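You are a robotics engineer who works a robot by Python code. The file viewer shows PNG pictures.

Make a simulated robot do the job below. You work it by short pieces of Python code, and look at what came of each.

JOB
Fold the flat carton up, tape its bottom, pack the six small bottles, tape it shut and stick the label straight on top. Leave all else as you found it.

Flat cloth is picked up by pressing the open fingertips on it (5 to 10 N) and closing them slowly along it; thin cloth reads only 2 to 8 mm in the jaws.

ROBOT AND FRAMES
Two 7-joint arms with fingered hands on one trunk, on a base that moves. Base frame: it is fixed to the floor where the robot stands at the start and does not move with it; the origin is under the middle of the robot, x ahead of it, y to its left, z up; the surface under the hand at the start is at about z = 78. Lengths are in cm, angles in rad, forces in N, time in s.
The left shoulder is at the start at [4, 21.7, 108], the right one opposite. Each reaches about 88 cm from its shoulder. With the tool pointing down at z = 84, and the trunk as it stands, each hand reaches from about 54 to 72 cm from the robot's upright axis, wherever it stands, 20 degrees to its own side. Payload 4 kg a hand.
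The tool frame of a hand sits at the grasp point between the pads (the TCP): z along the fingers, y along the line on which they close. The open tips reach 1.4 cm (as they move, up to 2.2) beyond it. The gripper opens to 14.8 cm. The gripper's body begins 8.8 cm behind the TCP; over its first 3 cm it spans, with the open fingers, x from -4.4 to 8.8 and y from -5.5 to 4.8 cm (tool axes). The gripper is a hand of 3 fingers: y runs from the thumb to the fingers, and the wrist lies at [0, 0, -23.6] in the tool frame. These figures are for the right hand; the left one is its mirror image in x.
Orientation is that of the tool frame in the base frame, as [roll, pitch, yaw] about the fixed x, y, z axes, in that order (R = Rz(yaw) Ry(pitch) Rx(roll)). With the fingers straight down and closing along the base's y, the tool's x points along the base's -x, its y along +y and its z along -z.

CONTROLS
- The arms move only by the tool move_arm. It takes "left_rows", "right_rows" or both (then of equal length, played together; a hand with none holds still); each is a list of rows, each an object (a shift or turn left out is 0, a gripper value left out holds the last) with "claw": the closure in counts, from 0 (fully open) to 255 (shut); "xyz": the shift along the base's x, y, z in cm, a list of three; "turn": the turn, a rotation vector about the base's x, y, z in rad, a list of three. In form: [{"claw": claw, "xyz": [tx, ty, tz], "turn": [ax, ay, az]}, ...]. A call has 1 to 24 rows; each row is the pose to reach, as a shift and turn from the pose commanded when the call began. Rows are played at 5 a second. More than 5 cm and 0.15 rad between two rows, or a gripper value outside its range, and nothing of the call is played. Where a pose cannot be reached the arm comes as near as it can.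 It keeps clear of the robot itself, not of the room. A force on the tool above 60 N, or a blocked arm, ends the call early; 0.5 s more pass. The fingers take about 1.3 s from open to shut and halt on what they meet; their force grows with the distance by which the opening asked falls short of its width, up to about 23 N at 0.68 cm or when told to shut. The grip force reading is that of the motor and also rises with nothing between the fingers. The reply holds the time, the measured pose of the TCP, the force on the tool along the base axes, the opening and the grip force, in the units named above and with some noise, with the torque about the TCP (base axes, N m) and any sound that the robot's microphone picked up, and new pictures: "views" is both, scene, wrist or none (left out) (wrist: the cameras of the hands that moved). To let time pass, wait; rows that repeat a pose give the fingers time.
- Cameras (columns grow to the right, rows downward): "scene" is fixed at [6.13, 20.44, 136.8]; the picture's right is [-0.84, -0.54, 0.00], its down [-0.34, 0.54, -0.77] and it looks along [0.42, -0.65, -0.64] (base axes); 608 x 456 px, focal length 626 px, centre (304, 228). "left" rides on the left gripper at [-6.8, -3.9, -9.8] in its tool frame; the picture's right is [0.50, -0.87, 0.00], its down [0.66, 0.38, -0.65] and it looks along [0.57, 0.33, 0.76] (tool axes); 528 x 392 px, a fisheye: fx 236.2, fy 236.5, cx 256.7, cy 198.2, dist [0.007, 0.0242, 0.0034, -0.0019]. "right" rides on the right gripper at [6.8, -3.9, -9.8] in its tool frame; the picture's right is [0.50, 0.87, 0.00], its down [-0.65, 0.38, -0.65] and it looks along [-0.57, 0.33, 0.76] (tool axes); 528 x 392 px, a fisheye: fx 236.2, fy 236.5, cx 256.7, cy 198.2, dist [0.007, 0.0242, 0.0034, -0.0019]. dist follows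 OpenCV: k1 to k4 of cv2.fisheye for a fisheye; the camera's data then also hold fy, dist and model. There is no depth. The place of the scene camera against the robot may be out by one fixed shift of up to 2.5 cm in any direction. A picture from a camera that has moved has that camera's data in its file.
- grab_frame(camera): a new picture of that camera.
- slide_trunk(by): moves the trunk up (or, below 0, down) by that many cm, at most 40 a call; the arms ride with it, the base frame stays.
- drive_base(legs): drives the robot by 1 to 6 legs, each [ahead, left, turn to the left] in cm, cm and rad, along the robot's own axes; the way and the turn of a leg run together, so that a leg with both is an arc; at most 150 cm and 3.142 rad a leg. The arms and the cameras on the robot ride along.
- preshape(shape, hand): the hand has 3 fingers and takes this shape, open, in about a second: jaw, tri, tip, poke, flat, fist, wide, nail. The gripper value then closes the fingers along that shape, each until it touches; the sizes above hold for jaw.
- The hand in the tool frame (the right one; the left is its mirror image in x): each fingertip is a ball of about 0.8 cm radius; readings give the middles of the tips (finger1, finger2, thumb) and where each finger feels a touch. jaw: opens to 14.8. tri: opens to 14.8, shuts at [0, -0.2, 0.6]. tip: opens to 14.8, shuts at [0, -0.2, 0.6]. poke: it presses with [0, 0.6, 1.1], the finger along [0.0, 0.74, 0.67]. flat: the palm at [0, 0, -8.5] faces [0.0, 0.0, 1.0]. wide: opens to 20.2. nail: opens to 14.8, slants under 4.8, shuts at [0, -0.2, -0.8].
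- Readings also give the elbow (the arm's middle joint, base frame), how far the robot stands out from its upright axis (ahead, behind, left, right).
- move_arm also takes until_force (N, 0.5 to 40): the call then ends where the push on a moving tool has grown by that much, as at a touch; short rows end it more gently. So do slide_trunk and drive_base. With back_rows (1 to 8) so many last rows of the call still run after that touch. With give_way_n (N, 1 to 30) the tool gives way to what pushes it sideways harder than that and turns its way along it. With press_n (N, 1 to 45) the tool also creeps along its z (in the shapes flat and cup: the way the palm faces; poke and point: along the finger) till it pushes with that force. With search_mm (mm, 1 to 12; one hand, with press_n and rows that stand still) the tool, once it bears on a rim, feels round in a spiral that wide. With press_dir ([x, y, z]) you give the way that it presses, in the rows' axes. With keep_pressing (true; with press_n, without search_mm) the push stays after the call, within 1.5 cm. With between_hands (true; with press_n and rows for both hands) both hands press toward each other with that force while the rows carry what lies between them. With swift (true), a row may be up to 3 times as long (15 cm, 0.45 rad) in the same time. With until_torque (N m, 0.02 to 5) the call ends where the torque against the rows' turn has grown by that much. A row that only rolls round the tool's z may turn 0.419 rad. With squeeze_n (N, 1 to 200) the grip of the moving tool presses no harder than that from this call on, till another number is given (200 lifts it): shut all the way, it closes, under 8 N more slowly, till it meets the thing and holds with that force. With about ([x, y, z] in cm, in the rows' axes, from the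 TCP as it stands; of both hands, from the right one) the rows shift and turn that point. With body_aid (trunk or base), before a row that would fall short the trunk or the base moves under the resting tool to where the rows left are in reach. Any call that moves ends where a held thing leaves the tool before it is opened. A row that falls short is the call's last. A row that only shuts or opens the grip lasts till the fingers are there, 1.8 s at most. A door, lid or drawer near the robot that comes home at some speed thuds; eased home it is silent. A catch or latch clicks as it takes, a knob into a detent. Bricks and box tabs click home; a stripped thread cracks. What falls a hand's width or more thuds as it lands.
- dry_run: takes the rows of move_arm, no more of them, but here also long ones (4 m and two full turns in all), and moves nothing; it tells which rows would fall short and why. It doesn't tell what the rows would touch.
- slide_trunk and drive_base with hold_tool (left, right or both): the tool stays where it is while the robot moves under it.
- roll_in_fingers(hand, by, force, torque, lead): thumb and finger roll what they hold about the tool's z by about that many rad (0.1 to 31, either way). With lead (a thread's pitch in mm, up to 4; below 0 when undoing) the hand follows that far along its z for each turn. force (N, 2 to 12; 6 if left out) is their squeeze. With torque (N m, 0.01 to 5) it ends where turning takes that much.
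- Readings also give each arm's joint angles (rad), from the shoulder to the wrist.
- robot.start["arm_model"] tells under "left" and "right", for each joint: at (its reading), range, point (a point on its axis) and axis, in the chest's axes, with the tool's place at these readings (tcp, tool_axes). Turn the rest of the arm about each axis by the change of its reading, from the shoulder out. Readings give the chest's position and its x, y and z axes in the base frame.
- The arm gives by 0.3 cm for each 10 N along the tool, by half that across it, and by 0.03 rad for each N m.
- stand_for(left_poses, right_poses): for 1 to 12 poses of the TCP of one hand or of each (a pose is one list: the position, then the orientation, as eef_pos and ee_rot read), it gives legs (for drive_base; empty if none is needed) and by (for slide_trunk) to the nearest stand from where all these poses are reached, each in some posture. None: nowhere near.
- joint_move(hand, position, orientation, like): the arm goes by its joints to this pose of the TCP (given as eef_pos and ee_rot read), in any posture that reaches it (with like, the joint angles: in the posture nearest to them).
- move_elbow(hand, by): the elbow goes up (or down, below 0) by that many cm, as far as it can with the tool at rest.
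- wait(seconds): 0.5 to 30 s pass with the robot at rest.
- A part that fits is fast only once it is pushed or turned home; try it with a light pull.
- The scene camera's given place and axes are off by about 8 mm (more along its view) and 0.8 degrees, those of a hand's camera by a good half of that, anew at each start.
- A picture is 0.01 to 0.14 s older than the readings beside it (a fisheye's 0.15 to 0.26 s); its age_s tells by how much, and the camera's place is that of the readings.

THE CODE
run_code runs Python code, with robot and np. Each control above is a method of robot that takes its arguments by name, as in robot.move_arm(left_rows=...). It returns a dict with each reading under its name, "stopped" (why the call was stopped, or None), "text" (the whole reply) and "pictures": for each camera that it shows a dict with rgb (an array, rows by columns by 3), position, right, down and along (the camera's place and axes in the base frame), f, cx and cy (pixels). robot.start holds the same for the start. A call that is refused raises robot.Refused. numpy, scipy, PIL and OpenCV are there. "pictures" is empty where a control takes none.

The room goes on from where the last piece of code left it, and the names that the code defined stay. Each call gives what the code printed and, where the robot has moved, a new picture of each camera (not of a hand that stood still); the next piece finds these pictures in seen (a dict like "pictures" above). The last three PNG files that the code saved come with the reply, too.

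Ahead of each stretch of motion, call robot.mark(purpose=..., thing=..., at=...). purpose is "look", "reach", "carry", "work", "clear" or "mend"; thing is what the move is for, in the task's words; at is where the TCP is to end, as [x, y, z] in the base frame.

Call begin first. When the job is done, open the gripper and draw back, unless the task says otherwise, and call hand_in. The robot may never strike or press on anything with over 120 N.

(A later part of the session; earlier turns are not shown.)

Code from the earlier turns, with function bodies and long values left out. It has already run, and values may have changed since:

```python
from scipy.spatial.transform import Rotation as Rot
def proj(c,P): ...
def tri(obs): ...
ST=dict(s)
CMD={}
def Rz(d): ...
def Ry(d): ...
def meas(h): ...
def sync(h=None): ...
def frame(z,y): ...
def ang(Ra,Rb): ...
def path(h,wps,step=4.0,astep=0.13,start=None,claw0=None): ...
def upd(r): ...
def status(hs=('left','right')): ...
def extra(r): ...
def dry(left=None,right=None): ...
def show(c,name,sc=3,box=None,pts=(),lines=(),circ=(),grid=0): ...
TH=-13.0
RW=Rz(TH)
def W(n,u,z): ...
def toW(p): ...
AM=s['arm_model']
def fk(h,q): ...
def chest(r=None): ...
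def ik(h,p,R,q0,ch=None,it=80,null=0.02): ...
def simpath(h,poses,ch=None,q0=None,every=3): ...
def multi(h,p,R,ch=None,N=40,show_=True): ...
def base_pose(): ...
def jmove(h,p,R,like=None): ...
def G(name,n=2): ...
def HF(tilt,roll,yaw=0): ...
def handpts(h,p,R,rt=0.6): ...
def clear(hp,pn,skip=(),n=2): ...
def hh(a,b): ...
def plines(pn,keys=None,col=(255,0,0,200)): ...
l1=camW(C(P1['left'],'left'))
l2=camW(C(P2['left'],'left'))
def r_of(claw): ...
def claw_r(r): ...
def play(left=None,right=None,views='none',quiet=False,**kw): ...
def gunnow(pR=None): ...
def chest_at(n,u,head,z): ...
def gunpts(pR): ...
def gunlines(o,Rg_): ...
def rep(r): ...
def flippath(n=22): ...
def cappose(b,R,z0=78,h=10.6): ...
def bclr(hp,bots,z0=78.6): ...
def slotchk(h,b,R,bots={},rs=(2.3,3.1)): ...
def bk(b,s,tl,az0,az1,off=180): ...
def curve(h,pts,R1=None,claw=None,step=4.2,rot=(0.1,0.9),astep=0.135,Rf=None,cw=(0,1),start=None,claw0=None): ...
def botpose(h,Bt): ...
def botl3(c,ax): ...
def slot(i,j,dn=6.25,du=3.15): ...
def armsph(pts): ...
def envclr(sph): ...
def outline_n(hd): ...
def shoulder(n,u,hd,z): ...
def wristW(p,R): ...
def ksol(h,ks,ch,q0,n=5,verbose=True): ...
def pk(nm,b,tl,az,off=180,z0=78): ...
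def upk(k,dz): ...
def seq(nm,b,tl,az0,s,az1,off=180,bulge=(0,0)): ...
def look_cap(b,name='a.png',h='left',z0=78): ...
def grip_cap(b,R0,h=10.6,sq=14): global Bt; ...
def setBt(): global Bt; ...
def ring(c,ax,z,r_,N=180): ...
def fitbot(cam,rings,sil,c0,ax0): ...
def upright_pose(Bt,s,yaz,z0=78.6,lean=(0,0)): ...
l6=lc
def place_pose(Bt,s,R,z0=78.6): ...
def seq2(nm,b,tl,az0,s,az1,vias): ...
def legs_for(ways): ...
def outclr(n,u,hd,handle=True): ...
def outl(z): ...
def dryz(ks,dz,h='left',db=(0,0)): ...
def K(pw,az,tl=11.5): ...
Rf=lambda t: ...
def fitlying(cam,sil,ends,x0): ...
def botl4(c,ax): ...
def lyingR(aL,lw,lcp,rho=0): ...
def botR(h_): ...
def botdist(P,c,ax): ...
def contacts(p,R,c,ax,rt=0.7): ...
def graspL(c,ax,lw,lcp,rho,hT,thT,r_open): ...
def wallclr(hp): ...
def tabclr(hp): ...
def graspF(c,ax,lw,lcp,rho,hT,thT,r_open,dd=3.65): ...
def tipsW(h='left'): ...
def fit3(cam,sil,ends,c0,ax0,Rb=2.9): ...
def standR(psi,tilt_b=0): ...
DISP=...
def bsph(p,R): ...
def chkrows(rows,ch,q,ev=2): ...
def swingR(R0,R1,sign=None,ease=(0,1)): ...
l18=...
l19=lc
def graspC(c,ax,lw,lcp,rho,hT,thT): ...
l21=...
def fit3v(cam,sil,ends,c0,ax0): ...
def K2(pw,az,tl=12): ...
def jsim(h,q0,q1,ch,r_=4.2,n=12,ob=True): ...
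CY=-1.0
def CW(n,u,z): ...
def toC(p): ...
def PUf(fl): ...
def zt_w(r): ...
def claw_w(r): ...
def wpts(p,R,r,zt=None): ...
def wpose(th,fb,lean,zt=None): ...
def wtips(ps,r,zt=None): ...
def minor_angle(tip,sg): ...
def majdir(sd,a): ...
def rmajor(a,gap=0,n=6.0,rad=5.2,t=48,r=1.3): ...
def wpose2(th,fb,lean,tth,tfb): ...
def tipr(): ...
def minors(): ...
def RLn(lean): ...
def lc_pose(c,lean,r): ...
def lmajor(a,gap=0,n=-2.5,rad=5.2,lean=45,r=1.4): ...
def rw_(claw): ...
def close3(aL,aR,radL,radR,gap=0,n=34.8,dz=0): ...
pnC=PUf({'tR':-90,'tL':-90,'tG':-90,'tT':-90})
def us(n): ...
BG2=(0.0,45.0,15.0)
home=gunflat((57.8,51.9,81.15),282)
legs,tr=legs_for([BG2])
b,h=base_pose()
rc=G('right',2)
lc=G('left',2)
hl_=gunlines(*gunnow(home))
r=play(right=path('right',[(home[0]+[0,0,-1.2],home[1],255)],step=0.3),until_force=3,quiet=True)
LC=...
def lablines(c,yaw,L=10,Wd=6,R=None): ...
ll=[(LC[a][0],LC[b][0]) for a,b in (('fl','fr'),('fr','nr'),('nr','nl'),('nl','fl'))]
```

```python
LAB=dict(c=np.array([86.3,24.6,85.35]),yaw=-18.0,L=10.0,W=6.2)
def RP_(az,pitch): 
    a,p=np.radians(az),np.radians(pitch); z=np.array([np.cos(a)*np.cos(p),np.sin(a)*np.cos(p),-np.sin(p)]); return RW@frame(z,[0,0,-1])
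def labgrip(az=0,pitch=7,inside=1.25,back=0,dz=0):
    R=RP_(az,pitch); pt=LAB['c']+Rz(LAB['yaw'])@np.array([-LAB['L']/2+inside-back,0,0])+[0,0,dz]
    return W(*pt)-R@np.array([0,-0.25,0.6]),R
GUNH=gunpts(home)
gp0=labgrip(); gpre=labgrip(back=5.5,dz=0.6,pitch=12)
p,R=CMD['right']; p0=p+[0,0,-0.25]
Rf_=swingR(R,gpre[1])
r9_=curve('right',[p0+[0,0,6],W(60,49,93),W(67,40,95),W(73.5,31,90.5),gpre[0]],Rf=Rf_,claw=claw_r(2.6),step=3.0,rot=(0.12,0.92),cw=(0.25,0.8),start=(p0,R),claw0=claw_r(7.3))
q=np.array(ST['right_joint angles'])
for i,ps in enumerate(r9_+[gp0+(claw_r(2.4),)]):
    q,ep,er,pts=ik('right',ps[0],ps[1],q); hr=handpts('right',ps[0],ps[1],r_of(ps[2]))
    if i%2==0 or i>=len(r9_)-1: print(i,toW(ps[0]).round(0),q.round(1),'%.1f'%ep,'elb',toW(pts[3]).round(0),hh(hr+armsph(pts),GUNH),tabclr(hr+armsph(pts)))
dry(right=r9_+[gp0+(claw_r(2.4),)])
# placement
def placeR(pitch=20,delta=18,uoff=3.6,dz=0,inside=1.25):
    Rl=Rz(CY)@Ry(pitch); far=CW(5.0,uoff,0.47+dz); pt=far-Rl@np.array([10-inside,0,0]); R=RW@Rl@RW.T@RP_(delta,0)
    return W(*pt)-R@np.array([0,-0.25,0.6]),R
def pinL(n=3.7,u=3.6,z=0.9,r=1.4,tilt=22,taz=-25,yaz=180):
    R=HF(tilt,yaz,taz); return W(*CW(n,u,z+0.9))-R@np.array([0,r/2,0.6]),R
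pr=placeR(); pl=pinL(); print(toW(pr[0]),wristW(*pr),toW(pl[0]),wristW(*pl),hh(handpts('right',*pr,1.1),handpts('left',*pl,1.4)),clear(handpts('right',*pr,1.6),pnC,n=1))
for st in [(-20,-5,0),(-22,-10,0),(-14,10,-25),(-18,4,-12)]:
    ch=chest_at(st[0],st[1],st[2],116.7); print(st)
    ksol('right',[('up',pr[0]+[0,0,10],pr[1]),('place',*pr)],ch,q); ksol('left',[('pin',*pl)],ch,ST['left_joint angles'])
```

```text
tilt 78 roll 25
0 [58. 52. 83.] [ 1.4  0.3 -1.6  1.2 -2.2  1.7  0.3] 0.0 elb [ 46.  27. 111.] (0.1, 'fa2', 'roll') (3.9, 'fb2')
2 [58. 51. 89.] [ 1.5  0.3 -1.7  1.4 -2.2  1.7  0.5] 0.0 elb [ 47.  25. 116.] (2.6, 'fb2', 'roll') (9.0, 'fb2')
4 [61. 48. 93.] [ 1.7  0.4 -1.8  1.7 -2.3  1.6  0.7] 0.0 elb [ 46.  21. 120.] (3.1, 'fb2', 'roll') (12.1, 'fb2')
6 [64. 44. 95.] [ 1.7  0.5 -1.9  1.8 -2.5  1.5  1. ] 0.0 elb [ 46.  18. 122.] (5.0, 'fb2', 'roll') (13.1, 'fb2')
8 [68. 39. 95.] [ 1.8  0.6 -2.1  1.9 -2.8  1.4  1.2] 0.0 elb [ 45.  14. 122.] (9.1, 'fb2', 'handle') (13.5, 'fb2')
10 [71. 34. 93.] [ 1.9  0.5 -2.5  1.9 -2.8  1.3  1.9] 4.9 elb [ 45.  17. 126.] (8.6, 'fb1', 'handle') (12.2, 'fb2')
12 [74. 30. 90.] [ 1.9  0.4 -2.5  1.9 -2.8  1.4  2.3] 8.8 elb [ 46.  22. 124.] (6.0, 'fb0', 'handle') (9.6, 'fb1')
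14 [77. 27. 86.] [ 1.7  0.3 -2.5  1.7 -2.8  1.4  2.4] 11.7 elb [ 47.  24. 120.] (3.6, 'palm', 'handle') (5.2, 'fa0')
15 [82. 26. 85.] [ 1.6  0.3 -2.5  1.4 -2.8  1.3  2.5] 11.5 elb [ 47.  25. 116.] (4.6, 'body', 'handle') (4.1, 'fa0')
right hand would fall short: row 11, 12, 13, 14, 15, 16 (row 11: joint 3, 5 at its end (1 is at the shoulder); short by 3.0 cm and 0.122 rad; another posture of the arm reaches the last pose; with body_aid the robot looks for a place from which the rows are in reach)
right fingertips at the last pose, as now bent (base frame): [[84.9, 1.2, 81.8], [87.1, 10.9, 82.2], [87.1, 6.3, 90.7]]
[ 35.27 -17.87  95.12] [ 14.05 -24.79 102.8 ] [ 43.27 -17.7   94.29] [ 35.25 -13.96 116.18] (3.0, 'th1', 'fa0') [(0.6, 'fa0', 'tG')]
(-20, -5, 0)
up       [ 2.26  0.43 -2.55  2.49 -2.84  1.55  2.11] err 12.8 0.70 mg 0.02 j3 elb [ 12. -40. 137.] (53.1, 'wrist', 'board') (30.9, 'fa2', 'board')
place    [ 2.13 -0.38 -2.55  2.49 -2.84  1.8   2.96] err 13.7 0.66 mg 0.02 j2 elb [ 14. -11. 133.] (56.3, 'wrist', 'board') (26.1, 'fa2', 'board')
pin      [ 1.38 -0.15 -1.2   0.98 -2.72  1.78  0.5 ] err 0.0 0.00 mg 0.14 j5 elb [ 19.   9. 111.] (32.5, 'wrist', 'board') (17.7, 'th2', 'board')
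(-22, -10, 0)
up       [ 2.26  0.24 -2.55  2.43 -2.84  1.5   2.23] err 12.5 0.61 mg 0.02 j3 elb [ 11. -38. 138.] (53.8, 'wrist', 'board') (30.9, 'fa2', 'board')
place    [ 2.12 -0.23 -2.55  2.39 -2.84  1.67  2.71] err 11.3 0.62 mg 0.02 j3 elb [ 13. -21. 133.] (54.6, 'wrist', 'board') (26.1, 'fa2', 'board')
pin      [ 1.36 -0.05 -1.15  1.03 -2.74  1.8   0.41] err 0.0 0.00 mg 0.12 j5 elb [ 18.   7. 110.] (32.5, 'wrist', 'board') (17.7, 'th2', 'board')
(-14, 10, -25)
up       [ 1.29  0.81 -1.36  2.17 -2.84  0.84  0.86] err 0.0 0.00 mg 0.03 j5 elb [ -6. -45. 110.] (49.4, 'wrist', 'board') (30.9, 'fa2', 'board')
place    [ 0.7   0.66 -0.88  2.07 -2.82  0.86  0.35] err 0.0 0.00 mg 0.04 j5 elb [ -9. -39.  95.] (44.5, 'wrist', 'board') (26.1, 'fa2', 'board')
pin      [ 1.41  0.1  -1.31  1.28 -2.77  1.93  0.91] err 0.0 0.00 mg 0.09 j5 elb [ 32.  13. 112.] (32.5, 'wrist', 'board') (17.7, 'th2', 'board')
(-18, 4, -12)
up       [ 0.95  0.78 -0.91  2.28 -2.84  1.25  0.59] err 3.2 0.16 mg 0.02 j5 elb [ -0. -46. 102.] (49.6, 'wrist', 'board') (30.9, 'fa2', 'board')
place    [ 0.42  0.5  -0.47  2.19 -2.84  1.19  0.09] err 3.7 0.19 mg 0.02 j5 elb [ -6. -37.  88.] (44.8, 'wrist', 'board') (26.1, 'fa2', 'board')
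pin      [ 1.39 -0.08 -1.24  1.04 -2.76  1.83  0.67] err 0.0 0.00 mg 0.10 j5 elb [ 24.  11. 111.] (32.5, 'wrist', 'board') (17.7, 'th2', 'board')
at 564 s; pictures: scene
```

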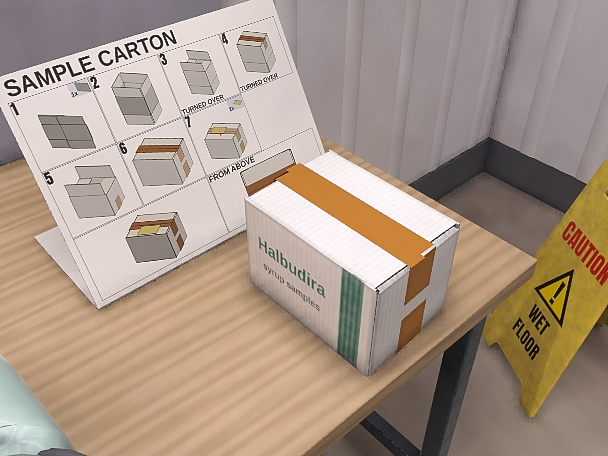

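```python
print(np.array(AM['right']['range']))
q0=np.array(ST['right_joint angles'])
for az in (0,15,30):
    g=labgrip(az=az); print('az',az,wristW(*g).round(0)); multi('right',g[0],g[1],N=30)
    gpre=labgrip(az=az,back=0,dz=0.6,pitch=12); gpre=(gpre[0]-5.5*g[1][:,2],gpre[1])
    Rf_=swingR(R,gpre[1])
    rr=curve('right',[p0+[0,0,6],W(60,48,93),W(66,37,95),W(72,27.5,91),gpre[0]],Rf=Rf_,claw=claw_r(2.6),step=3.0,rot=(0.12,0.92),cw=(0.25,0.8),start=(p0,R),claw0=claw_r(7.3))
    q=simpath('right',rr+[g],every=3); dry(right=rr+[g+(200,)])
```

```text
[[-1.15  2.97]
 [-0.4   2.57]
 [-2.57  2.57]
 [ 0.03  2.51]
 [-2.86  2.86]
 [-2.86  2.86]
 [-3.    3.  ]]
az 0 [59. 26. 88.]
   [ 0.67  0.61 -0.82  1.19 -0.51 -0.72 -1.3 ] margin 1.01 elbowW [35. 12. 94.]
   [ 0.51  0.34 -0.19  1.19 -0.47 -0.43 -2.05] margin 0.74 elbowW [32. 18. 88.]
   [ 0.91  0.71 -1.35  1.19  2.29  0.92  1.76] margin 0.57 elbowW [ 39.  10. 100.]
   [ 0.51  0.34 -0.18  1.19  2.46  0.42  0.86] margin 0.40 elbowW [32. 19. 88.]
   [ 0.6  -0.09  0.62  1.19  0.62 -0.39  2.32] margin 0.31 elbowW [31. 32. 88.]
   [ 0.55 -0.    0.44  1.19  0.39 -0.33  2.7 ] margin 0.30 elbowW [31. 29. 87.]
   [ 0.5   0.16  0.14  1.19 -0.13 -0.32 -2.78] margin 0.22 elbowW [31. 24. 87.]
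   [ 1.38 -0.15  2.36  1.19  0.72 -1.15  0.94] margin 0.20 elbowW [ 43.  37. 108.]
tilt 78 roll 25
0 q [ 1.4   0.28 -1.61  1.24 -2.23  1.74  0.27] err 0.0 0.00 elbowW [ 46.  27. 111.] wristW [ 58.  52. 107.]
3 q [ 1.61  0.38 -1.72  1.54 -2.27  1.69  0.57] err 0.0 0.00 elbowW [ 47.  23. 118.] wristW [ 54.  50. 114.]
6 q [ 1.74  0.56 -1.9   1.82 -2.51  1.56  0.92] err 0.0 0.00 elbowW [ 45.  17. 122.] wristW [ 51.  43. 115.]
9 q [ 1.88  0.67 -2.25  1.98 -2.84  1.37  1.39] err 0.8 0.04 elbowW [ 44.  12. 124.] wristW [ 49.  36. 110.]
10 q [ 1.95  0.63 -2.48  2.   -2.84  1.32  1.68] err 4.4 0.21 elbowW [ 44.  13. 127.] wristW [ 48.  33. 108.]
11 q [ 1.95  0.6  -2.55  2.02 -2.84  1.37  1.88] err 6.5 0.39 elbowW [ 44.  14. 127.] wristW [ 48.  33. 106.]
12 q [ 1.92  0.55 -2.55  2.01 -2.84  1.44  2.05] err 7.9 0.54 elbowW [ 44.  16. 126.] wristW [ 47.  34. 105.]
13 q [ 1.89  0.45 -2.55  1.97 -2.84  1.5   2.24] err 10.1 0.66 elbowW [ 45.  19. 125.] wristW [ 47.  37. 104.]
14 q [ 1.83  0.37 -2.55  1.89 -2.84  1.52  2.39] err 12.4 0.74 elbowW [ 46.  22. 124.] wristW [ 47.  40. 102.]
15 q [ 1.75  0.37 -2.55  1.75 -2.84  1.45  2.42] err 11.9 0.77 elbowW [ 46.  23. 121.] wristW [50. 39. 99.]
16 q [ 1.61  0.31 -2.55  1.42 -2.84  1.33  2.53] err 11.5 0.84 elbowW [ 47.  25. 116.] wristW [55. 40. 94.]
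right hand would fall short: row 11, 12, 13, 14, 15, 16, 17 (row 11: joint 3, 5 at its end (1 is at the shoulder); short by 2.0 cm and 0.087 rad; another posture of the arm reaches the last pose; with body_aid the robot looks for a place from which the rows are in reach)
right fingertips at the last pose, as now bent (base frame): [[84.9, 1.2, 81.8], [87.1, 10.9, 82.2], [87.1, 6.3, 90.7]]
az 15 [60. 20. 88.]
   [ 0.74  0.74 -0.99  1.13 -0.9  -0.38 -0.93] margin 1.09 elbowW [36.  8. 97.]
   [ 0.95  0.79 -1.45  1.13 -0.84 -0.58 -0.59] margin 1.09 elbowW [ 38.   7. 101.]
   [ 0.55  0.56 -0.43  1.13 -0.19 -0.13 -2.19] margin 0.82 elbowW [33. 12. 92.]
   [ 0.96  0.8  -1.47  1.13  2.01  0.59  2.26] margin 0.74 elbowW [ 38.   7. 102.]
   [ 0.5   0.3   0.11  1.13  1.09 -0.36  2.44] margin 0.56 elbowW [32. 19. 88.]
   [ 0.5   0.42 -0.13  1.13 -2.37  0.21 -0.45] margin 0.49 elbowW [32. 15. 89.]
   [ 0.61  0.03  0.66  1.13 -2.41  0.73 -1.46] margin 0.43 elbowW [33. 28. 89.]
   [ 0.63  0.01  0.7   1.13  1.1  -0.76  2.04] margin 0.41 elbowW [33. 28. 89.]
tilt 78 roll 10
0 q [ 1.4   0.28 -1.61  1.25 -2.23  1.74  0.27] err 0.0 0.00 elbowW [ 46.  27. 111.] wristW [ 58.  52. 107.]
3 q [ 1.59  0.42 -1.68  1.57 -2.25  1.65  0.53] err 0.0 0.00 elbowW [ 47.  22. 118.] wristW [ 54.  49. 114.]
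6 q [ 1.67  0.67 -1.8   1.86 -2.48  1.44  0.81] err 0.0 0.00 elbowW [ 45.  13. 120.] wristW [ 51.  40. 115.]
9 q [ 1.65  0.9  -1.91  1.99 -2.84  1.21  1.08] err 0.7 0.03 elbowW [ 41.   5. 118.] wristW [ 50.  31. 110.]
10 q [ 1.58  0.97 -1.91  1.99 -2.84  1.14  1.18] err 4.1 0.21 elbowW [ 40.   3. 117.] wristW [ 49.  28. 108.]
11 q [ 1.42  1.03 -1.79  1.99 -2.84  1.1   1.23] err 7.5 0.40 elbowW [ 38.   1. 114.] wristW [ 49.  26. 105.]
12 q [ 1.16  1.07 -1.53  1.97 -2.84  1.06  1.23] err 10.3 0.56 elbowW [ 36.  -0. 109.] wristW [ 48.  24. 102.]
13 q [ 0.36  0.74 -0.36  1.8  -2.84  0.83  0.46] err 5.5 0.36 elbowW [28.  5. 92.] wristW [51. 21. 98.]
15 q [ 0.34  0.36  0.11  1.48 -2.71  0.6  -0.43] err 0.0 0.00 elbowW [27. 16. 86.] wristW [55. 18. 91.]
16 q [ 0.5   0.39 -0.06  1.13 -2.31  0.25 -0.59] err 0.0 0.00 elbowW [32. 16. 89.] wristW [60. 20. 88.]
right hand would fall short: row 11, 12, 13, 14, 15, 16, 17 (row 11: joint 5 at its end (1 is at the shoulder); short by 2.8 cm and 0.105 rad; another posture of the arm reaches the last pose; with body_aid the robot looks for a place from which the rows are in reach)
right fingertips at the last pose, as now bent (base frame): [[86.3, 1.0, 81.8], [85.9, 10.9, 82.2], [87.1, 6.5, 90.7]]
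az 30 [62. 14. 88.]
   [ 0.6   0.53 -0.22  0.91 -1.26  0.49 -1.61] margin 0.87 elbowW [34. 13. 93.]
   [ 0.64  0.62 -0.47  0.91 -0.83  0.38 -1.78] margin 0.87 elbowW [35. 11. 94.]
   [ 1.01  0.8  -1.54  0.91 -1.85 -0.51  0.41] margin 0.87 elbowW [ 39.   8. 103.]
   [ 0.59  0.42  0.06  0.91 -1.64  0.66 -1.57] margin 0.82 elbowW [34. 16. 91.]
   [ 0.6   0.51 -0.16  0.9   2.07 -0.53  1.81] margin 0.80 elbowW [34. 13. 92.]
   [ 0.6   0.34  0.25  0.9   1.7  -0.78  1.94] margin 0.74 elbowW [34. 18. 91.]
   [ 0.74  0.72 -0.85  0.91  0.02  0.32 -2.31] margin 0.69 elbowW [36.  8. 97.]
   [ 0.71  0.15  0.75  0.91 -2.36  1.1  -1.81] margin 0.50 elbowW [36. 24. 92.]
tilt 78 roll -5
0 q [ 1.41  0.28 -1.61  1.25 -2.23  1.74  0.27] err 0.0 0.00 elbowW [ 46.  27. 111.] wristW [ 58.  52. 107.]
3 q [ 1.57  0.46 -1.65  1.58 -2.22  1.62  0.47] err 0.0 0.00 elbowW [ 46.  21. 117.] wristW [ 55.  47. 115.]
6 q [ 1.59  0.76 -1.68  1.84 -2.39  1.33  0.62] err 0.0 0.00 elbowW [ 44.  10. 118.] wristW [ 53.  36. 115.]
9 q [ 1.44  1.02 -1.63  1.92 -2.62  0.95  0.74] err 0.0 0.00 elbowW [ 38.   2. 114.] wristW [ 52.  26. 110.]
12 q [ 0.76  1.08 -0.99  1.72 -2.82  0.47  0.72] err 0.0 0.00 elbowW [ 32.  -1. 104.] wristW [ 53.  17. 100.]
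15 q [ 0.71  0.96 -1.    1.26 -2.3  -0.12  0.4 ] err 0.0 0.00 elbowW [ 33.   1. 101.] wristW [57. 11. 91.]
16 q [ 0.89  0.78 -1.25  0.9  -2.21 -0.4   0.54] err 0.0 0.00 elbowW [ 38.   8. 100.] wristW [62. 14. 88.]
every row is in reach
right fingertips at the last pose, as now bent (base frame): [[87.7, 1.1, 81.8], [84.8, 10.6, 82.2], [87.1, 6.7, 90.7]]
at 564 s; pictures: scene
```

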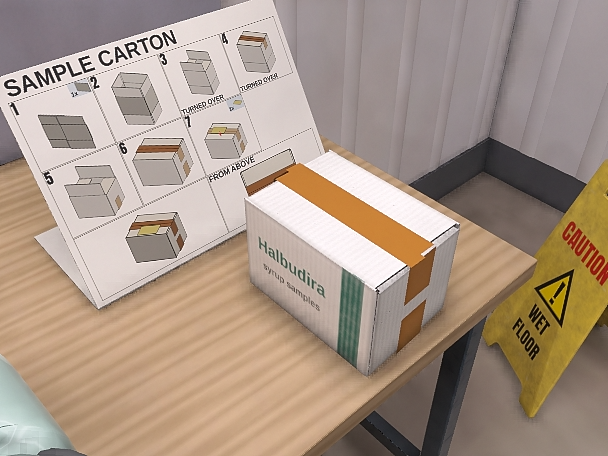

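```python
print(DISP)
for d in (18,28):
    pr=placeR(delta=d); print('delta',d,wristW(*pr).round(0))
    for st in [(-20,0,0),(-14,10,-25),(-16,12,-20),(-10,14,-35)]:
        ch=chest_at(st[0],st[1],st[2],116.7); so=[s for s in multi('right',pr[0],pr[1],ch,N=25,show_=False) if s[0][4]<0 and s[0][5]>0]
        print(st,[(s[0].round(1).tolist(),round(s[1],2),toW(s[2][3]).round(0).tolist()) for s in so[:2]])
```

```text
[(array([86., 21., 82.]), 4.0, 'disp'), (array([86., 26., 82.]), 4.0, 'disp'), (array([90., 21., 82.]), 4.0, 'disp'), (array([90., 26., 82.]), 4.0, 'disp'), (array([93., 21., 82.]), 4.0, 'disp'), (array([93., 26., 82.]), 4.0, 'disp'), (array([82., 21., 85.]), 0.7, 'label'), (array([82. , 23.5, 85. ]), 0.7, 'label'), (array([82., 26., 85.]), 0.7, 'label')]
delta 18 [ 14. -25. 103.]
(-20, 0, 0) []
(-14, 10, -25) [([0.7, 0.7, -0.9, 2.1, -2.8, 0.8, 0.4], np.float64(0.03), [-9.0, -39.0, 96.0]), ([0.4, 0.2, -0.2, 2.1, -2.8, 1.4, -0.5], np.float64(0.02), [-7.0, -23.0, 84.0])]
(-16, 12, -20) [([0.4, 0.1, -0.0, 2.0, -2.8, 1.5, -0.7], np.float64(0.03), [-6.0, -20.0, 84.0]), ([0.8, 0.8, -1.0, 2.0, -2.8, 0.7, 0.6], np.float64(0.03), [-9.0, -40.0, 99.0])]
(-10, 14, -35) [([1.1, 0.7, -1.4, 2.0, -2.8, 0.5, 0.8], np.float64(0.04), [-10.0, -39.0, 104.0]), ([0.4, -0.0, -0.1, 2.0, -2.8, 1.6, -0.9], np.float64(0.04), [-5.0, -15.0, 84.0])]
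delta 28 [ 16. -29. 102.]
(-20, 0, 0) [([0.2, 0.2, 0.1, 2.2, -2.8, 1.4, -0.5], np.float64(0.02), [-5.0, -31.0, 83.0]), ([0.3, 0.7, -0.4, 2.2, -2.8, 1.0, 0.2], np.float64(0.02), [-4.0, -44.0, 91.0])]
(-14, 10, -25) [([0.8, 0.8, -1.0, 2.0, -2.4, 0.6, 0.2], np.float64(0.5), [-9.0, -42.0, 99.0]), ([0.4, -0.1, 0.1, 2.0, -2.8, 1.8, -1.1], np.float64(0.05), [-3.0, -17.0, 85.0])]
(-16, 12, -20) [([0.8, 0.8, -0.9, 1.9, -2.2, 0.5, 0.1], np.float64(0.59), [-10.0, -40.0, 100.0]), ([0.4, 0.4, -0.2, 1.9, -2.4, 1.3, -0.6], np.float64(0.43), [-8.0, -27.0, 87.0])]
(-10, 14, -35) [([0.9, 0.7, -1.2, 1.9, -2.0, 0.5, -0.1], np.float64(0.65), [-11.0, -38.0, 100.0]), ([0.6, 0.4, -0.5, 1.9, -2.3, 1.2, -0.6], np.float64(0.6), [-9.0, -28.0, 89.0])]
at 564 s; pictures: none, as the robot has not moved
```

```python
def boxrects(c,yaw,L,Wd,z0,z1):
    P=[np.array([c[0],c[1],0])+Rz(yaw)@np.array([a*L/2,b*Wd/2,0]) for a,b in ((1,1),(1,-1),(-1,-1),(-1,1))]; o={'top':np.array([x+[0,0,z1] for x in P])}
    for i in range(4): o['s%d'%i]=np.array([P[i]+[0,0,z0],P[(i+1)%4]+[0,0,z0],P[(i+1)%4]+[0,0,z1],P[i]+[0,0,z1]])
    return o
DB=boxrects((89.6,23.6),-18,10.6,12.0,78,85.1); DB['label']=np.array([x[0] for x in lablines(LAB['c'],LAB['yaw'],10,6.2)])
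gp0=labgrip(az=10); gpre=labgrip(az=10,dz=1.2,pitch=12); gpre=(gpre[0]-6.5*gp0[1][:,2],gpre[1])
up_p=(p0+[0,0,8.5],R)
qa,ep,er,_=ik('right',up_p[0],up_p[1],ST['right_joint angles']); print(qa)
for like in ([0.7,0.75,-0.95,1.55,-0.9,-0.4,-0.9],[0.95,0.9,-1.4,1.55,-0.8,-0.6,-0.6]):
    qb,ep,er,_=ik('right',gpre[0],gpre[1],like,null=0); print('qb',qb,ep,toW(gpre[0])); cp,cR=chest()
    for t in np.linspace(0,1,11):
        tp_,tR,pts,axs=fk('right',qa+(qb-qa)*t); pp=cR@tp_+cp; hr=handpts('right',pp,cR@tR,7.3 ); ar=armsph(pts@cR.T+cp)
        print('%.1f'%t,toW(pp).round(0),toW(cR@tR[:,2]).round(1),hh(hr+ar,GUNH),clear(hr,DB,n=1),tabclr(hr+ar),envclr(hr+ar)[0])
    print(ik('right',gp0[0],gp0[1],qb)[0])
```

```text
[ 1.5   0.29 -1.6   1.29 -2.19  1.82  0.25]
qb [ 0.76  0.94 -1.17  1.58 -0.26 -0.78 -1.19] 4.1862782940021473e-10 [75.75 24.53 87.22]
0.0 [58. 52. 89.] [-0. -0. -1.] (3.0, 'fa2', 'roll') [(27.1, 'cam', 'label')] (9.4, 'th2') 29.4
0.1 [57. 54. 87.] [-0.1  0.2 -1. ] (-1.7, 'fa2', 'roll') [(26.4, 'cam', 'label')] (5.8, 'fa2') 27.0
0.2 [56. 57. 86.] [-0.1  0.5 -0.9] (-5.6, 'fa2', 'roll') [(26.6, 'cam', 'label')] (3.5, 'fa2') 25.0
0.3 [57. 59. 87.] [-0.1  0.7 -0.7] (-4.4, 'fa2', 'roll') [(26.5, 'cam', 'label')] (2.9, 'fa2') 23.4
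0.4 [58. 59. 89.] [-0.   0.8 -0.6] (-2.0, 'fa1', 'roll') [(25.2, 'cam', 'label')] (3.7, 'fa2') 22.2
0.5 [62. 58. 90.] [ 0.1  0.9 -0.4] (0.6, 'fa1', 'roll') [(22.5, 'cam', 'label')] (5.1, 'fa2') 21.5
0.6 [66. 55. 91.] [ 0.3  0.9 -0.3] (4.1, 'fb1', 'roll') [(18.6, 'cam', 'label')] (6.5, 'fa2') 21.3
0.7 [70. 49. 92.] [ 0.5  0.8 -0.2] (4.2, 'fb1', 'roll') [(14.6, 'cam', 'label')] (7.1, 'fa2') 20.5
0.8 [73. 42. 91.] [ 0.7  0.7 -0.1] (5.6, 'body', 'handle') [(10.1, 'fa2', 'label')] (6.8, 'fa2') 19.1
0.9 [75. 34. 89.] [ 0.9  0.4 -0.2] (5.1, 'fb0', 'handle') [(3.4, 'fa2', 'label')] (5.8, 'fa2') 16.8
1.0 [76. 25. 87.] [ 1.   0.2 -0.2] (5.9, 'fb0', 'handle') [(5.1, 'fa2', 's1')] (4.6, 'fa2') 10.7
[ 0.77  0.73 -1.07  1.17 -0.68 -0.55 -1.01]
qb [ 0.98  0.97 -1.52  1.58 -0.28 -0.87 -0.93] 8.908157732741204e-11 [75.75 24.53 87.22]
0.0 [58. 52. 89.] [-0. -0. -1.] (3.0, 'fa2', 'roll') [(27.1, 'cam', 'label')] (9.4, 'th2') 29.4
0.1 [57. 54. 87.] [-0.1  0.2 -1. ] (-1.0, 'fa2', 'roll') [(25.8, 'cam', 'label')] (6.0, 'fa2') 27.2
0.2 [57. 56. 86.] [-0.1  0.4 -0.9] (-4.4, 'fa2', 'roll') [(25.4, 'cam', 'label')] (3.6, 'fa2') 25.3
0.3 [58. 57. 86.] [-0.1  0.6 -0.8] (-5.0, 'fa2', 'roll') [(24.9, 'cam', 'label')] (2.6, 'fa2') 23.8
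0.4 [60. 58. 87.] [ 0.   0.8 -0.7] (-2.6, 'fa2', 'roll') [(23.5, 'cam', 'label')] (2.8, 'fa2') 22.7
0.5 [62. 56. 89.] [ 0.2  0.9 -0.5] (0.3, 'fa1', 'roll') [(21.0, 'cam', 'label')] (3.8, 'fa2') 21.9
0.6 [66. 54. 90.] [ 0.3  0.9 -0.4] (2.6, 'fb1', 'roll') [(17.5, 'cam', 'label')] (4.9, 'fa2') 21.7
0.7 [70. 49. 90.] [ 0.5  0.8 -0.3] (3.0, 'fb2', 'roll') [(13.9, 'cam', 'label')] (5.6, 'fa2') 20.5
0.8 [73. 42. 90.] [ 0.7  0.6 -0.2] (5.3, 'body', 'handle') [(9.9, 'fa2', 'label')] (5.6, 'fa2') 19.0
0.9 [75. 34. 89.] [ 0.9  0.4 -0.2] (4.7, 'fb0', 'handle') [(3.6, 'fa2', 'label')] (5.2, 'fa2') 16.7
1.0 [76. 25. 87.] [ 1.   0.2 -0.2] (5.9, 'fb0', 'handle') [(5.1, 'fa2', 's1')] (4.6, 'fa2') 10.7
[ 0.95  0.78 -1.45  1.17 -0.62 -0.7  -0.73]
at 564 s; pictures: none, as the robot has not moved
```

```python
Rm_=RP_(42,42)
def Rf2(R0,Rm_,R1,s=0.55):
    a=swingR(R0,Rm_); 
    from scipy.spatial.transform import RotationSpline
    sp=RotationSpline([0,s/2,s,1],Rot.from_matrix([R0,a(0.5),Rm_,R1])); return lambda t:sp(t).as_matrix()
for azm,pm in ((42,42),(35,38)):
    Rf_=Rf2(R,RP_(azm,pm),gpre[1])
    r9_=curve('right',[p0+[0,0,6],W(59.5,49,92.5),W(65,40,95),W(71,30.5,92.5),gpre[0]],Rf=Rf_,claw=claw_r(2.3),step=2.6,rot=(0.12,1.0),cw=(0.25,0.8),start=(p0,R),claw0=claw_r(7.3))
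    q=np.array(ST['right_joint angles'])
    for i,ps in enumerate(r9_+[gp0+(claw_r(2.3),)]):
        q,ep,er,pts=ik('right',ps[0],ps[1],q,null=0.005); hr=handpts('right',ps[0],ps[1],r_of(ps[2]))
        if i%2==0 or i>=len(r9_)-3: print(i,toW(ps[0]).round(0),q.round(1),'%.1f'%ep,'elb',toW(pts[3]).round(0),hh(hr+armsph(pts),GUNH),tabclr(hr+armsph(pts)),clear(hr,DB,n=1))
    dry(right=r9_+[gp0+(claw_r(2.3),)])
```

```text
tilt 49 roll -17
0 [58. 52. 83.] [ 1.4  0.3 -1.6  1.2 -2.3  1.8  0.3] 0.0 elb [ 46.  27. 110.] (0.0, 'fa2', 'roll') (3.4, 'th2') [(24.7, 'cam', 'label')]
2 [58. 52. 88.] [ 1.5  0.3 -1.6  1.4 -2.3  1.8  0.3] 0.0 elb [ 46.  25. 113.] (2.2, 'fa2', 'roll') (8.1, 'fa2') [(26.6, 'cam', 'label')]
4 [59. 49. 92.] [ 1.5  0.5 -1.5  1.6 -2.3  1.6  0.4] 0.0 elb [ 46.  19. 115.] (3.9, 'fb2', 'roll') (11.4, 'fa2') [(26.0, 'fa2', 'label')]
6 [62. 46. 94.] [ 1.5  0.7 -1.5  1.8 -2.3  1.5  0.3] 0.0 elb [ 44.  12. 114.] (4.8, 'fb2', 'roll') (12.9, 'fa2') [(22.5, 'fa2', 'label')]
8 [64. 41. 95.] [ 1.4  0.9 -1.4  1.8 -2.3  1.2  0.3] 0.0 elb [ 41.   6. 113.] (7.4, 'fb2', 'roll') (13.8, 'fa2') [(18.9, 'fa2', 'label')]
10 [67. 37. 95.] [ 1.3  1.  -1.4  1.8 -2.4  0.9  0.3] 0.0 elb [ 38.   2. 111.] (8.8, 'fb2', 'handle') (13.8, 'fa2') [(15.5, 'fa2', 'label')]
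12 [69. 33. 94.] [ 1.1  1.1 -1.3  1.8 -2.6  0.7  0.5] 0.0 elb [ 36.  -0. 109.] (8.4, 'fb2', 'handle') (12.9, 'fb2') [(12.4, 'fa2', 'label')]
14 [72. 29. 92.] [ 0.5  0.9 -0.5  1.8 -2.8  0.8  0.3] 0.1 elb [31.  3. 97.] (7.8, 'fb0', 'handle') (11.4, 'fb2') [(8.9, 'fa2', 'label')]
15 [73. 27. 90.] [ 0.4  0.6 -0.1  1.7 -2.8  0.9 -0.1] 1.3 elb [28. 10. 89.] (7.2, 'fb0', 'handle') (3.5, 'elbow') [(6.8, 'fa2', 'label')]
16 [75. 26. 89.] [ 0.3  0.3  0.2  1.7 -2.8  0.9 -0.4] 1.7 elb [27. 18. 85.] (7.0, 'fb0', 'handle') (-0.2, 'elbow') [(4.7, 'fa2', 'label')]
17 [76. 25. 87.] [ 0.4  0.1  0.4  1.6 -2.8  0.8 -0.8] 0.4 elb [27. 26. 85.] (7.3, 'fb0', 'handle') (-0.9, 'elbow') [(3.1, 'fa2', 'label')]
18 [82. 26. 85.] [ 0.5  0.1  0.3  1.2 -2.5  0.4 -0.9] 0.0 elb [31. 24. 87.] (7.4, 'wrist', 'handle') (1.9, 'elbow') [(0.0, 'fa2', 's2')]
right hand would fall short: row 16, 17, 18, 19 (row 16: joint 5 at its end (1 is at the shoulder); short by 1.2 cm and 0.07 rad; another posture of the arm reaches the last pose; with body_aid the robot looks for a place from which the rows are in reach)
right fingertips at the last pose, as now bent (base frame): [[85.8, 1.0, 81.8], [86.3, 10.9, 82.2], [87.1, 6.5, 90.7]]
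tilt 52 roll -10
0 [58. 52. 83.] [ 1.4  0.3 -1.6  1.2 -2.3  1.8  0.3] 0.0 elb [ 46.  27. 110.] (0.0, 'fa2', 'roll') (3.4, 'th2') [(24.7, 'cam', 'label')]
2 [58. 52. 88.] [ 1.5  0.3 -1.6  1.4 -2.3  1.8  0.3] 0.0 elb [ 46.  25. 113.] (2.2, 'fa2', 'roll') (8.1, 'fa2') [(26.7, 'cam', 'label')]
4 [59. 49. 92.] [ 1.5  0.5 -1.5  1.7 -2.3  1.6  0.4] 0.0 elb [ 46.  19. 115.] (3.6, 'fb2', 'roll') (11.5, 'fa2') [(26.2, 'fa2', 'label')]
6 [62. 46. 94.] [ 1.5  0.7 -1.5  1.8 -2.4  1.5  0.5] 0.0 elb [ 44.  12. 115.] (4.5, 'fb2', 'roll') (13.0, 'fa2') [(22.7, 'fa2', 'label')]
8 [64. 41. 95.] [ 1.4  0.9 -1.5  1.9 -2.5  1.2  0.5] 0.0 elb [ 41.   6. 113.] (7.1, 'fb2', 'roll') (13.8, 'fa2') [(19.1, 'fa2', 'label')]
10 [67. 37. 95.] [ 1.2  1.  -1.4  1.9 -2.7  0.9  0.6] 0.0 elb [ 38.   2. 111.] (8.8, 'fb2', 'handle') (13.8, 'fa2') [(15.7, 'fa2', 'label')]
12 [69. 33. 94.] [ 0.9  1.  -1.   1.9 -2.8  0.8  0.6] 0.0 elb [ 35.   0. 105.] (8.4, 'fb2', 'handle') (12.9, 'fb2') [(12.5, 'fa2', 'label')]
14 [72. 29. 92.] [ 0.4  0.7 -0.2  1.8 -2.8  1.   0. ] 1.7 elb [29.  7. 91.] (7.6, 'fb0', 'handle') (5.9, 'elbow') [(8.9, 'fa2', 'label')]
15 [73. 27. 90.] [ 0.3  0.5 -0.   1.8 -2.8  0.9 -0.2] 2.3 elb [27. 12. 87.] (7.1, 'fb0', 'handle') (2.0, 'elbow') [(6.8, 'fa2', 'label')]
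16 [75. 26. 89.] [ 0.3  0.2  0.2  1.7 -2.8  0.9 -0.5] 1.9 elb [26. 20. 85.] (7.0, 'fb0', 'handle') (-0.6, 'elbow') [(4.7, 'fa2', 'label')]
17 [76. 25. 87.] [ 0.4  0.1  0.4  1.6 -2.8  0.8 -0.8] 0.4 elb [27. 26. 85.] (7.3, 'fb0', 'handle') (-0.9, 'elbow') [(3.1, 'fa2', 'label')]
18 [82. 26. 85.] [ 0.5  0.1  0.3  1.2 -2.5  0.4 -1. ] 0.0 elb [31. 24. 87.] (7.4, 'wrist', 'handle') (1.9, 'elbow') [(0.0, 'fa2', 's2')]
right hand would fall short: row 15, 16, 17, 18, 19 (row 15: joint 5 at its end (1 is at the shoulder); short by 1.1 cm and 0.052 rad; another posture of the arm reaches the last pose; with body_aid the robot looks for a place from which the rows are in reach)
right fingertips at the last pose, as now bent (base frame): [[85.8, 1.0, 81.8], [86.3, 10.9, 82.2], [87.1, 6.5, 90.7]]
at 564 s; pictures: scene
```

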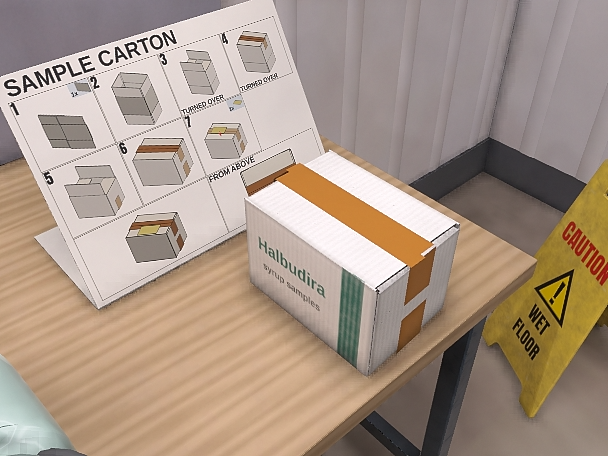

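```python
Rm_=RP_(42,50); Rf_=swingR(R,Rm_)
r9_=curve('right',[p0+[0,0,6],W(59.5,48.5,93),W(65,38,97)],Rf=Rf_,claw=claw_r(2.3),step=2.8,rot=(0.25,1.0),cw=(0.4,1.0),start=(p0,R),claw0=claw_r(7.3))
q=np.array(ST['right_joint angles'])
for i,ps in enumerate(r9_):
    q,ep,er,pts=ik('right',ps[0],ps[1],q,null=0.005); hr=handpts('right',ps[0],ps[1],r_of(ps[2])); print(i,toW(ps[0]).round(0),hh(hr,GUNH),end=' | ')
qa=q; print(qa); dry(right=r9_)
qb,ep,er,_=ik('right',gpre[0],gpre[1],[0.85,0.95,-1.3,1.58,-0.3,-0.8,-1.1],null=0); print(qb)
def jpath(qa,qb,rt,n=11):
    cp,cR=chest()
    for t in np.linspace(0,1,n):
        tp_,tR,pts,axs=fk('right',qa+(qb-qa)*t); pp=cR@tp_+cp; hr=handpts('right',pp,cR@tR,rt); ar=armsph(pts@cR.T+cp)
        print('%.1f'%t,toW(pp).round(0),toW(cR@tR[:,2]).round(1),hh(hr+ar,GUNH),clear(hr,DB,n=1),tabclr(hr+ar),envclr(hr+ar)[0])
jpath(qa,qb,2.3)
```

```text
tilt 41 roll -17
0 [58. 52. 83.] (0.0, 'fa2', 'roll') | 1 [58. 52. 86.] (1.0, 'fa2', 'roll') | 2 [58. 52. 88.] (2.7, 'fa2', 'roll') | 3 [58. 50. 91.] (3.6, 'fb2', 'roll') | 4 [59. 49. 93.] (4.2, 'fb2', 'roll') | 5 [60. 47. 94.] (5.1, 'fb2', 'roll') | 6 [61. 45. 95.] (6.6, 'fb2', 'roll') | 7 [63. 43. 96.] (8.5, 'fb2', 'roll') | 8 [64. 40. 97.] (10.6, 'fb2', 'roll') | 9 [65. 38. 97.] (11.8, 'fb2', 'handle') | [ 1.4   0.95 -1.4   1.86 -2.29  1.17  0.19]
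every row is in reach
right fingertips at the last pose, as now bent (base frame): [[72.8, 16.6, 94.4], [68.3, 25.4, 94.7], [76.1, 24.7, 100.1]]
[ 0.84  0.96 -1.3   1.58 -0.27 -0.81 -1.09]
0.0 [65. 38. 97.] [ 0.5  0.4 -0.8] (11.8, 'fb2', 'handle') [(19.7, 'fa2', 'label')] (16.9, 'fa2') 25.8
0.1 [63. 41. 96.] [ 0.4  0.6 -0.7] (10.1, 'fb2', 'roll') [(21.2, 'fa1', 'label')] (15.7, 'fa2') 24.7
0.2 [63. 44. 96.] [ 0.3  0.7 -0.6] (8.8, 'fb2', 'roll') [(21.9, 'fa0', 'label')] (15.5, 'fa2') 23.7
0.3 [63. 45. 97.] [ 0.3  0.8 -0.5] (8.7, 'fb2', 'roll') [(22.3, 'fa0', 'label')] (16.0, 'fa2') 22.7
0.4 [64. 46. 98.] [ 0.4  0.9 -0.4] (9.5, 'fb2', 'roll') [(21.9, 'fa0', 'label')] (16.8, 'fa0') 21.5
0.5 [65. 45. 98.] [ 0.4  0.9 -0.2] (10.8, 'fb1', 'roll') [(20.4, 'fa0', 'label')] (16.8, 'fa0') 20.2
0.6 [68. 43. 98.] [ 0.6  0.8 -0.1] (11.7, 'fb0', 'roll') [(17.9, 'fa0', 'label')] (16.3, 'fa0') 19.0
0.7 [71. 40. 97.] [ 0.7  0.7 -0.1] (11.3, 'body', 'handle') [(14.5, 'fa0', 'label')] (14.5, 'wrist') 17.8
0.8 [74. 36. 95.] [ 0.8  0.6 -0.1] (9.7, 'fb0', 'handle') [(10.7, 'fa1', 'label')] (12.2, 'wrist') 16.7
0.9 [75. 30. 91.] [ 0.9  0.4 -0.1] (7.4, 'fb0', 'handle') [(6.3, 'fa2', 'label')] (9.9, 'wrist') 14.5
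1.0 [76. 25. 87.] [ 1.   0.2 -0.2] (7.3, 'fb0', 'handle') [(3.1, 'fa2', 'label')] (6.6, 'fa0') 10.7
at 564 s; pictures: scene
```

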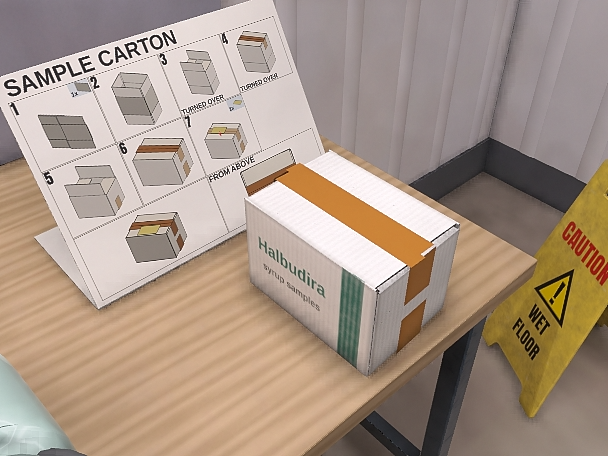

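```python
for azm,pm,pt in ((46,24,(70,34,95)),(44,16,(72,32,93.5))):
    Rm_=RP_(azm,pm); Rf_=swingR(R,Rm_)
    r9_=curve('right',[p0+[0,0,6],W(59.7,48.5,93),W(64.5,41,95.8),W(*pt)],Rf=Rf_,claw=claw_r(2.3),step=2.8,rot=(0.2,1.0),cw=(0.35,0.9),start=(p0,R),claw0=claw_r(7.3))
    q=np.array(ST['right_joint angles']); w=[]
    for i,ps in enumerate(r9_):
        q,ep,er,pts=ik('right',ps[0],ps[1],q,null=0.005); hr=handpts('right',ps[0],ps[1],r_of(ps[2])); w.append(hh(hr,GUNH)[0])
    qa=q; print(w,qa); dry(right=r9_); jpath(qa,qb,2.3,7)
```

```text
tilt 67 roll -21
[0.0, 1.1, 2.6, 3.6, 4.2, 5.0, 6.2, 7.8, 9.7, 10.5, 10.7, 10.1] [ 1.05  1.08 -1.24  1.71 -2.1   0.36  0.11]
every row is in reach
right fingertips at the last pose, as now bent (base frame): [[78.3, 12.4, 91.7], [73.0, 20.7, 92.1], [78.3, 18.9, 99.9]]
0.0 [70. 34. 95.] [ 0.6  0.7 -0.4] (10.1, 'fb1', 'handle') [(13.2, 'fa2', 'label')] (14.8, 'fa2') 15.7
0.2 [69. 36. 96.] [ 0.6  0.7 -0.3] (10.7, 'fb1', 'handle') [(14.4, 'fa0', 'label')] (15.3, 'fa0') 15.3
0.3 [70. 37. 97.] [ 0.6  0.7 -0.2] (11.1, 'fb0', 'handle') [(14.2, 'fa0', 'label')] (15.5, 'fa0') 15.0
0.5 [72. 36. 97.] [ 0.7  0.7 -0.1] (11.0, 'fb0', 'handle') [(12.9, 'fa0', 'label')] (13.9, 'wrist') 14.7
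0.7 [74. 33. 95.] [ 0.8  0.6 -0. ] (9.9, 'fb0', 'handle') [(10.4, 'fa0', 'label')] (11.8, 'wrist') 14.6
0.8 [75. 29. 92.] [ 0.9  0.4 -0.1] (8.3, 'fb0', 'handle') [(6.4, 'fa2', 'label')] (9.7, 'wrist') 13.2
1.0 [76. 25. 87.] [ 1.   0.2 -0.2] (7.3, 'fb0', 'handle') [(3.1, 'fa2', 'label')] (6.6, 'fa0') 10.7
tilt 75 roll -19
[0.0, 1.1, 2.8, 3.7, 4.3, 5.0, 6.1, 7.7, 9.4, 10.2, 10.2, 9.8, 8.7] [ 1.    1.08 -1.31  1.6  -2.12  0.05  0.25]
every row is in reach
right fingertips at the last pose, as now bent (base frame): [[80.0, 10.1, 90.2], [75.0, 18.6, 90.5], [79.3, 16.1, 98.7]]
0.0 [72. 32. 94.] [ 0.7  0.7 -0.3] (8.7, 'fb0', 'handle') [(10.2, 'fa1', 'label')] (13.2, 'fa0') 12.1
0.2 [72. 34. 95.] [ 0.7  0.7 -0.2] (9.1, 'fb0', 'handle') [(11.3, 'fa0', 'label')] (13.7, 'fa0') 12.4
0.3 [72. 34. 96.] [ 0.7  0.7 -0.1] (9.7, 'fb0', 'handle') [(11.3, 'fa0', 'label')] (12.8, 'wrist') 12.7
0.5 [73. 33. 96.] [ 0.8  0.6 -0. ] (10.0, 'fb0', 'handle') [(10.4, 'fa0', 'label')] (11.5, 'wrist') 13.1
0.7 [75. 30. 94.] [ 0.9  0.5 -0. ] (9.5, 'fb0', 'handle') [(8.5, 'fa1', 'label')] (10.2, 'wrist') 13.5
0.8 [76. 28. 92.] [ 0.9  0.3 -0.1] (8.4, 'fb0', 'handle') [(5.4, 'fa2', 'label')] (8.9, 'wrist') 12.1
1.0 [76. 25. 87.] [ 1.   0.2 -0.2] (7.3, 'fb0', 'handle') [(3.1, 'fa2', 'label')] (6.6, 'fa0') 10.7
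at 564 s; pictures: scene
```

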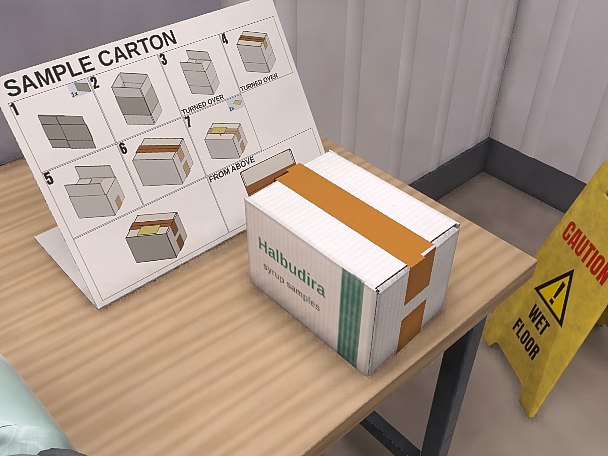

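```python
Rm_=RP_(46,24); Rf_=swingR(R,Rm_)
r9_=curve('right',[p0+[0,0,6],W(59.7,48.5,93),W(64.5,41,95.8),W(70,34,95)],Rf=Rf_,claw=claw_r(2.3),step=2.8,rot=(0.2,1.0),cw=(0.35,0.9),start=(p0,R),claw0=claw_r(7.3))
robot.mark(purpose='clear',thing='tape gun',at=[float(x) for x in p0+[0,0,6]])
r=play(right=[(p0,R,255),(p0,R,claw_r(7.3))],quiet=True); HASGUN=False; extra(r); status(['right'])
if np.linalg.norm(ST['right_ft_force'])<2.5 and ST['right_finger_gap']>12.3:
    robot.mark(purpose='reach',thing='label',at=[float(x) for x in gp0[0]])
    r=play(right=r9_)
    qb,ep,er,_=ik('right',gpre[0],gpre[1],[0.85,0.95,-1.3,1.58,-0.3,-0.8,-1.1],null=0); jpath(np.array(ST['right_joint angles']),qb,2.3,5)
r30=G('right',3); lc=G('left',2)
ll=lablines(LAB['c'],LAB['yaw'],10,6.2)+plines(DB,['top','s2'])
show(r30,'c.png',2,lines=ll)
```

```text
tilt 67 roll -21
   > right joints allow a turn about the tool's z of: [2.967, -3.316]
right p [67.97 37.64 80.58] z [-0.01 -0.   -1.  ] y [-0.98 -0.21  0.01] F [0.5, 0.3, 0.5] T [0.01, -0.01, 0.02] gap 13.07 gf 0.1 q [1.339, 0.271, -1.574, 1.227, -2.292, 1.728, 0.269] err 0.09 0.002
   > right joints allow a turn about the tool's z of: [4.189, -4.189]
right p [75.97 17.15 95.09] z [ 0.76  0.5  -0.4 ] y [-0.34 -0.22 -0.92] F [0.1, 0.0, -0.4] T [-0.04, -0.01, -0.02] gap 2.89 gf 0.0 q [0.963, 1.07, -1.107, 1.717, -2.061, 0.435, -0.01] err 0.27 0.009
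0.0 [70. 34. 95.] [ 0.6  0.7 -0.4] (10.5, 'fb1', 'handle') [(13.5, 'fa2', 'label')] (15.1, 'fa2') 15.7
0.2 [69. 37. 97.] [ 0.6  0.8 -0.2] (11.3, 'fb0', 'handle') [(14.7, 'fa0', 'label')] (15.8, 'fa0') 15.1
0.5 [72. 36. 97.] [ 0.7  0.7 -0.1] (11.3, 'fb0', 'handle') [(13.1, 'fa0', 'label')] (14.0, 'wrist') 14.7
0.8 [75. 31. 94.] [ 0.9  0.5 -0. ] (9.2, 'fb0', 'handle') [(8.6, 'fa2', 'label')] (10.8, 'wrist') 14.5
1.0 [76. 25. 87.] [ 1.   0.2 -0.2] (7.3, 'fb0', 'handle') [(3.1, 'fa2', 'label')] (6.6, 'fa0') 10.7
at 569 s; pictures: scene, right, c.png
```

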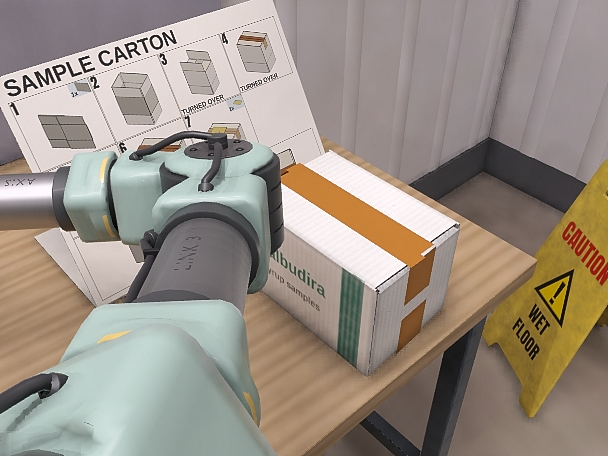

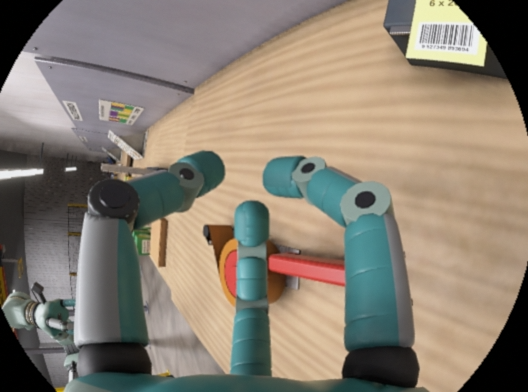

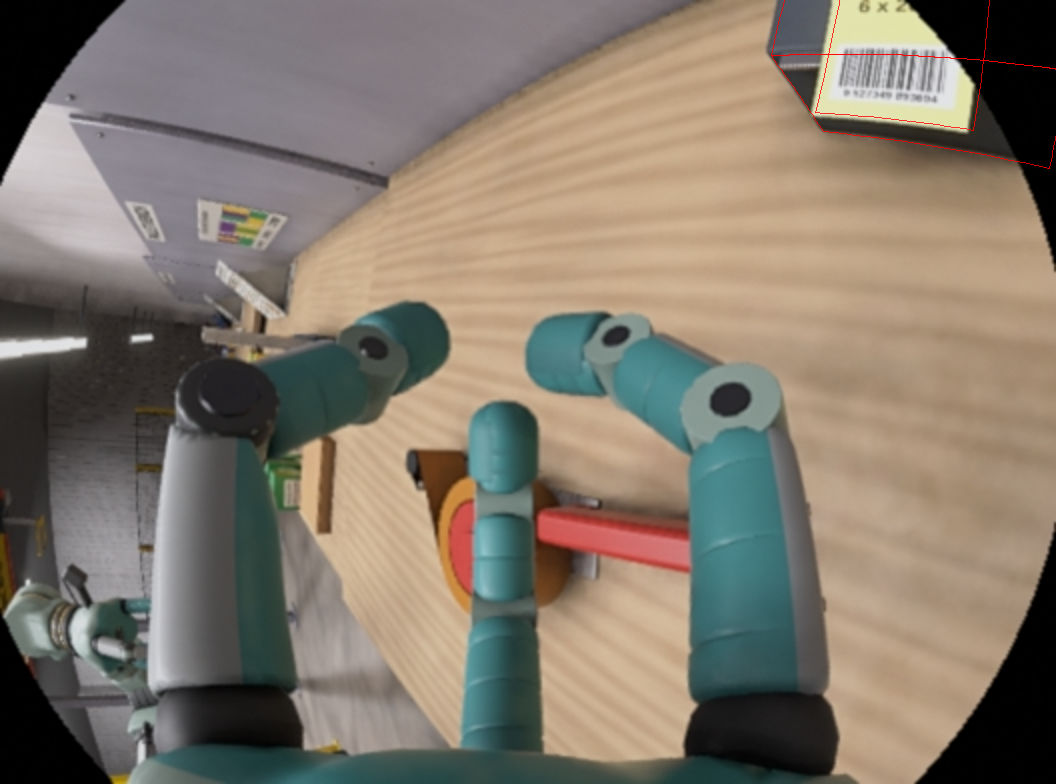

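```python
r=jmove('right',gpre[0],gpre[1],like=qb); print(toW(np.array(ST['right_elbow'])),ST['right_fingertips'])
r31=G('right',4); pR,RR=meas('right')
show(r31,'c.png',2,lines=ll,circ=[(t,0.9) for t in tipsW('right')])
show(r31,'b.png',5,box=(170,20,400,240),lines=ll,circ=[(t,0.9) for t in tipsW('right')],grid=10)
show(r30,'a.png',7,box=(370,0,510,100),lines=ll,grid=10)
```

```text
right p [79.41  6.85 87.07] z [ 0.98 -0.04 -0.21] y [-0.21  0.01 -0.98] F [-0.4, -0.3, -0.5] T [0.04, -0.02, -0.03] gap 2.88 gf 0.0 q [0.831, 0.965, -1.276, 1.6, -0.255, -0.819, -1.119] err 0.17 0.007
[ 34.43   1.55 102.17] [[2.02, 1.12, 0.6], [-1.93, 1.13, 0.63], [-0.07, -2.28, 0.58]]
at 573 s; pictures: scene, right, c.png, b.png, a.png
```

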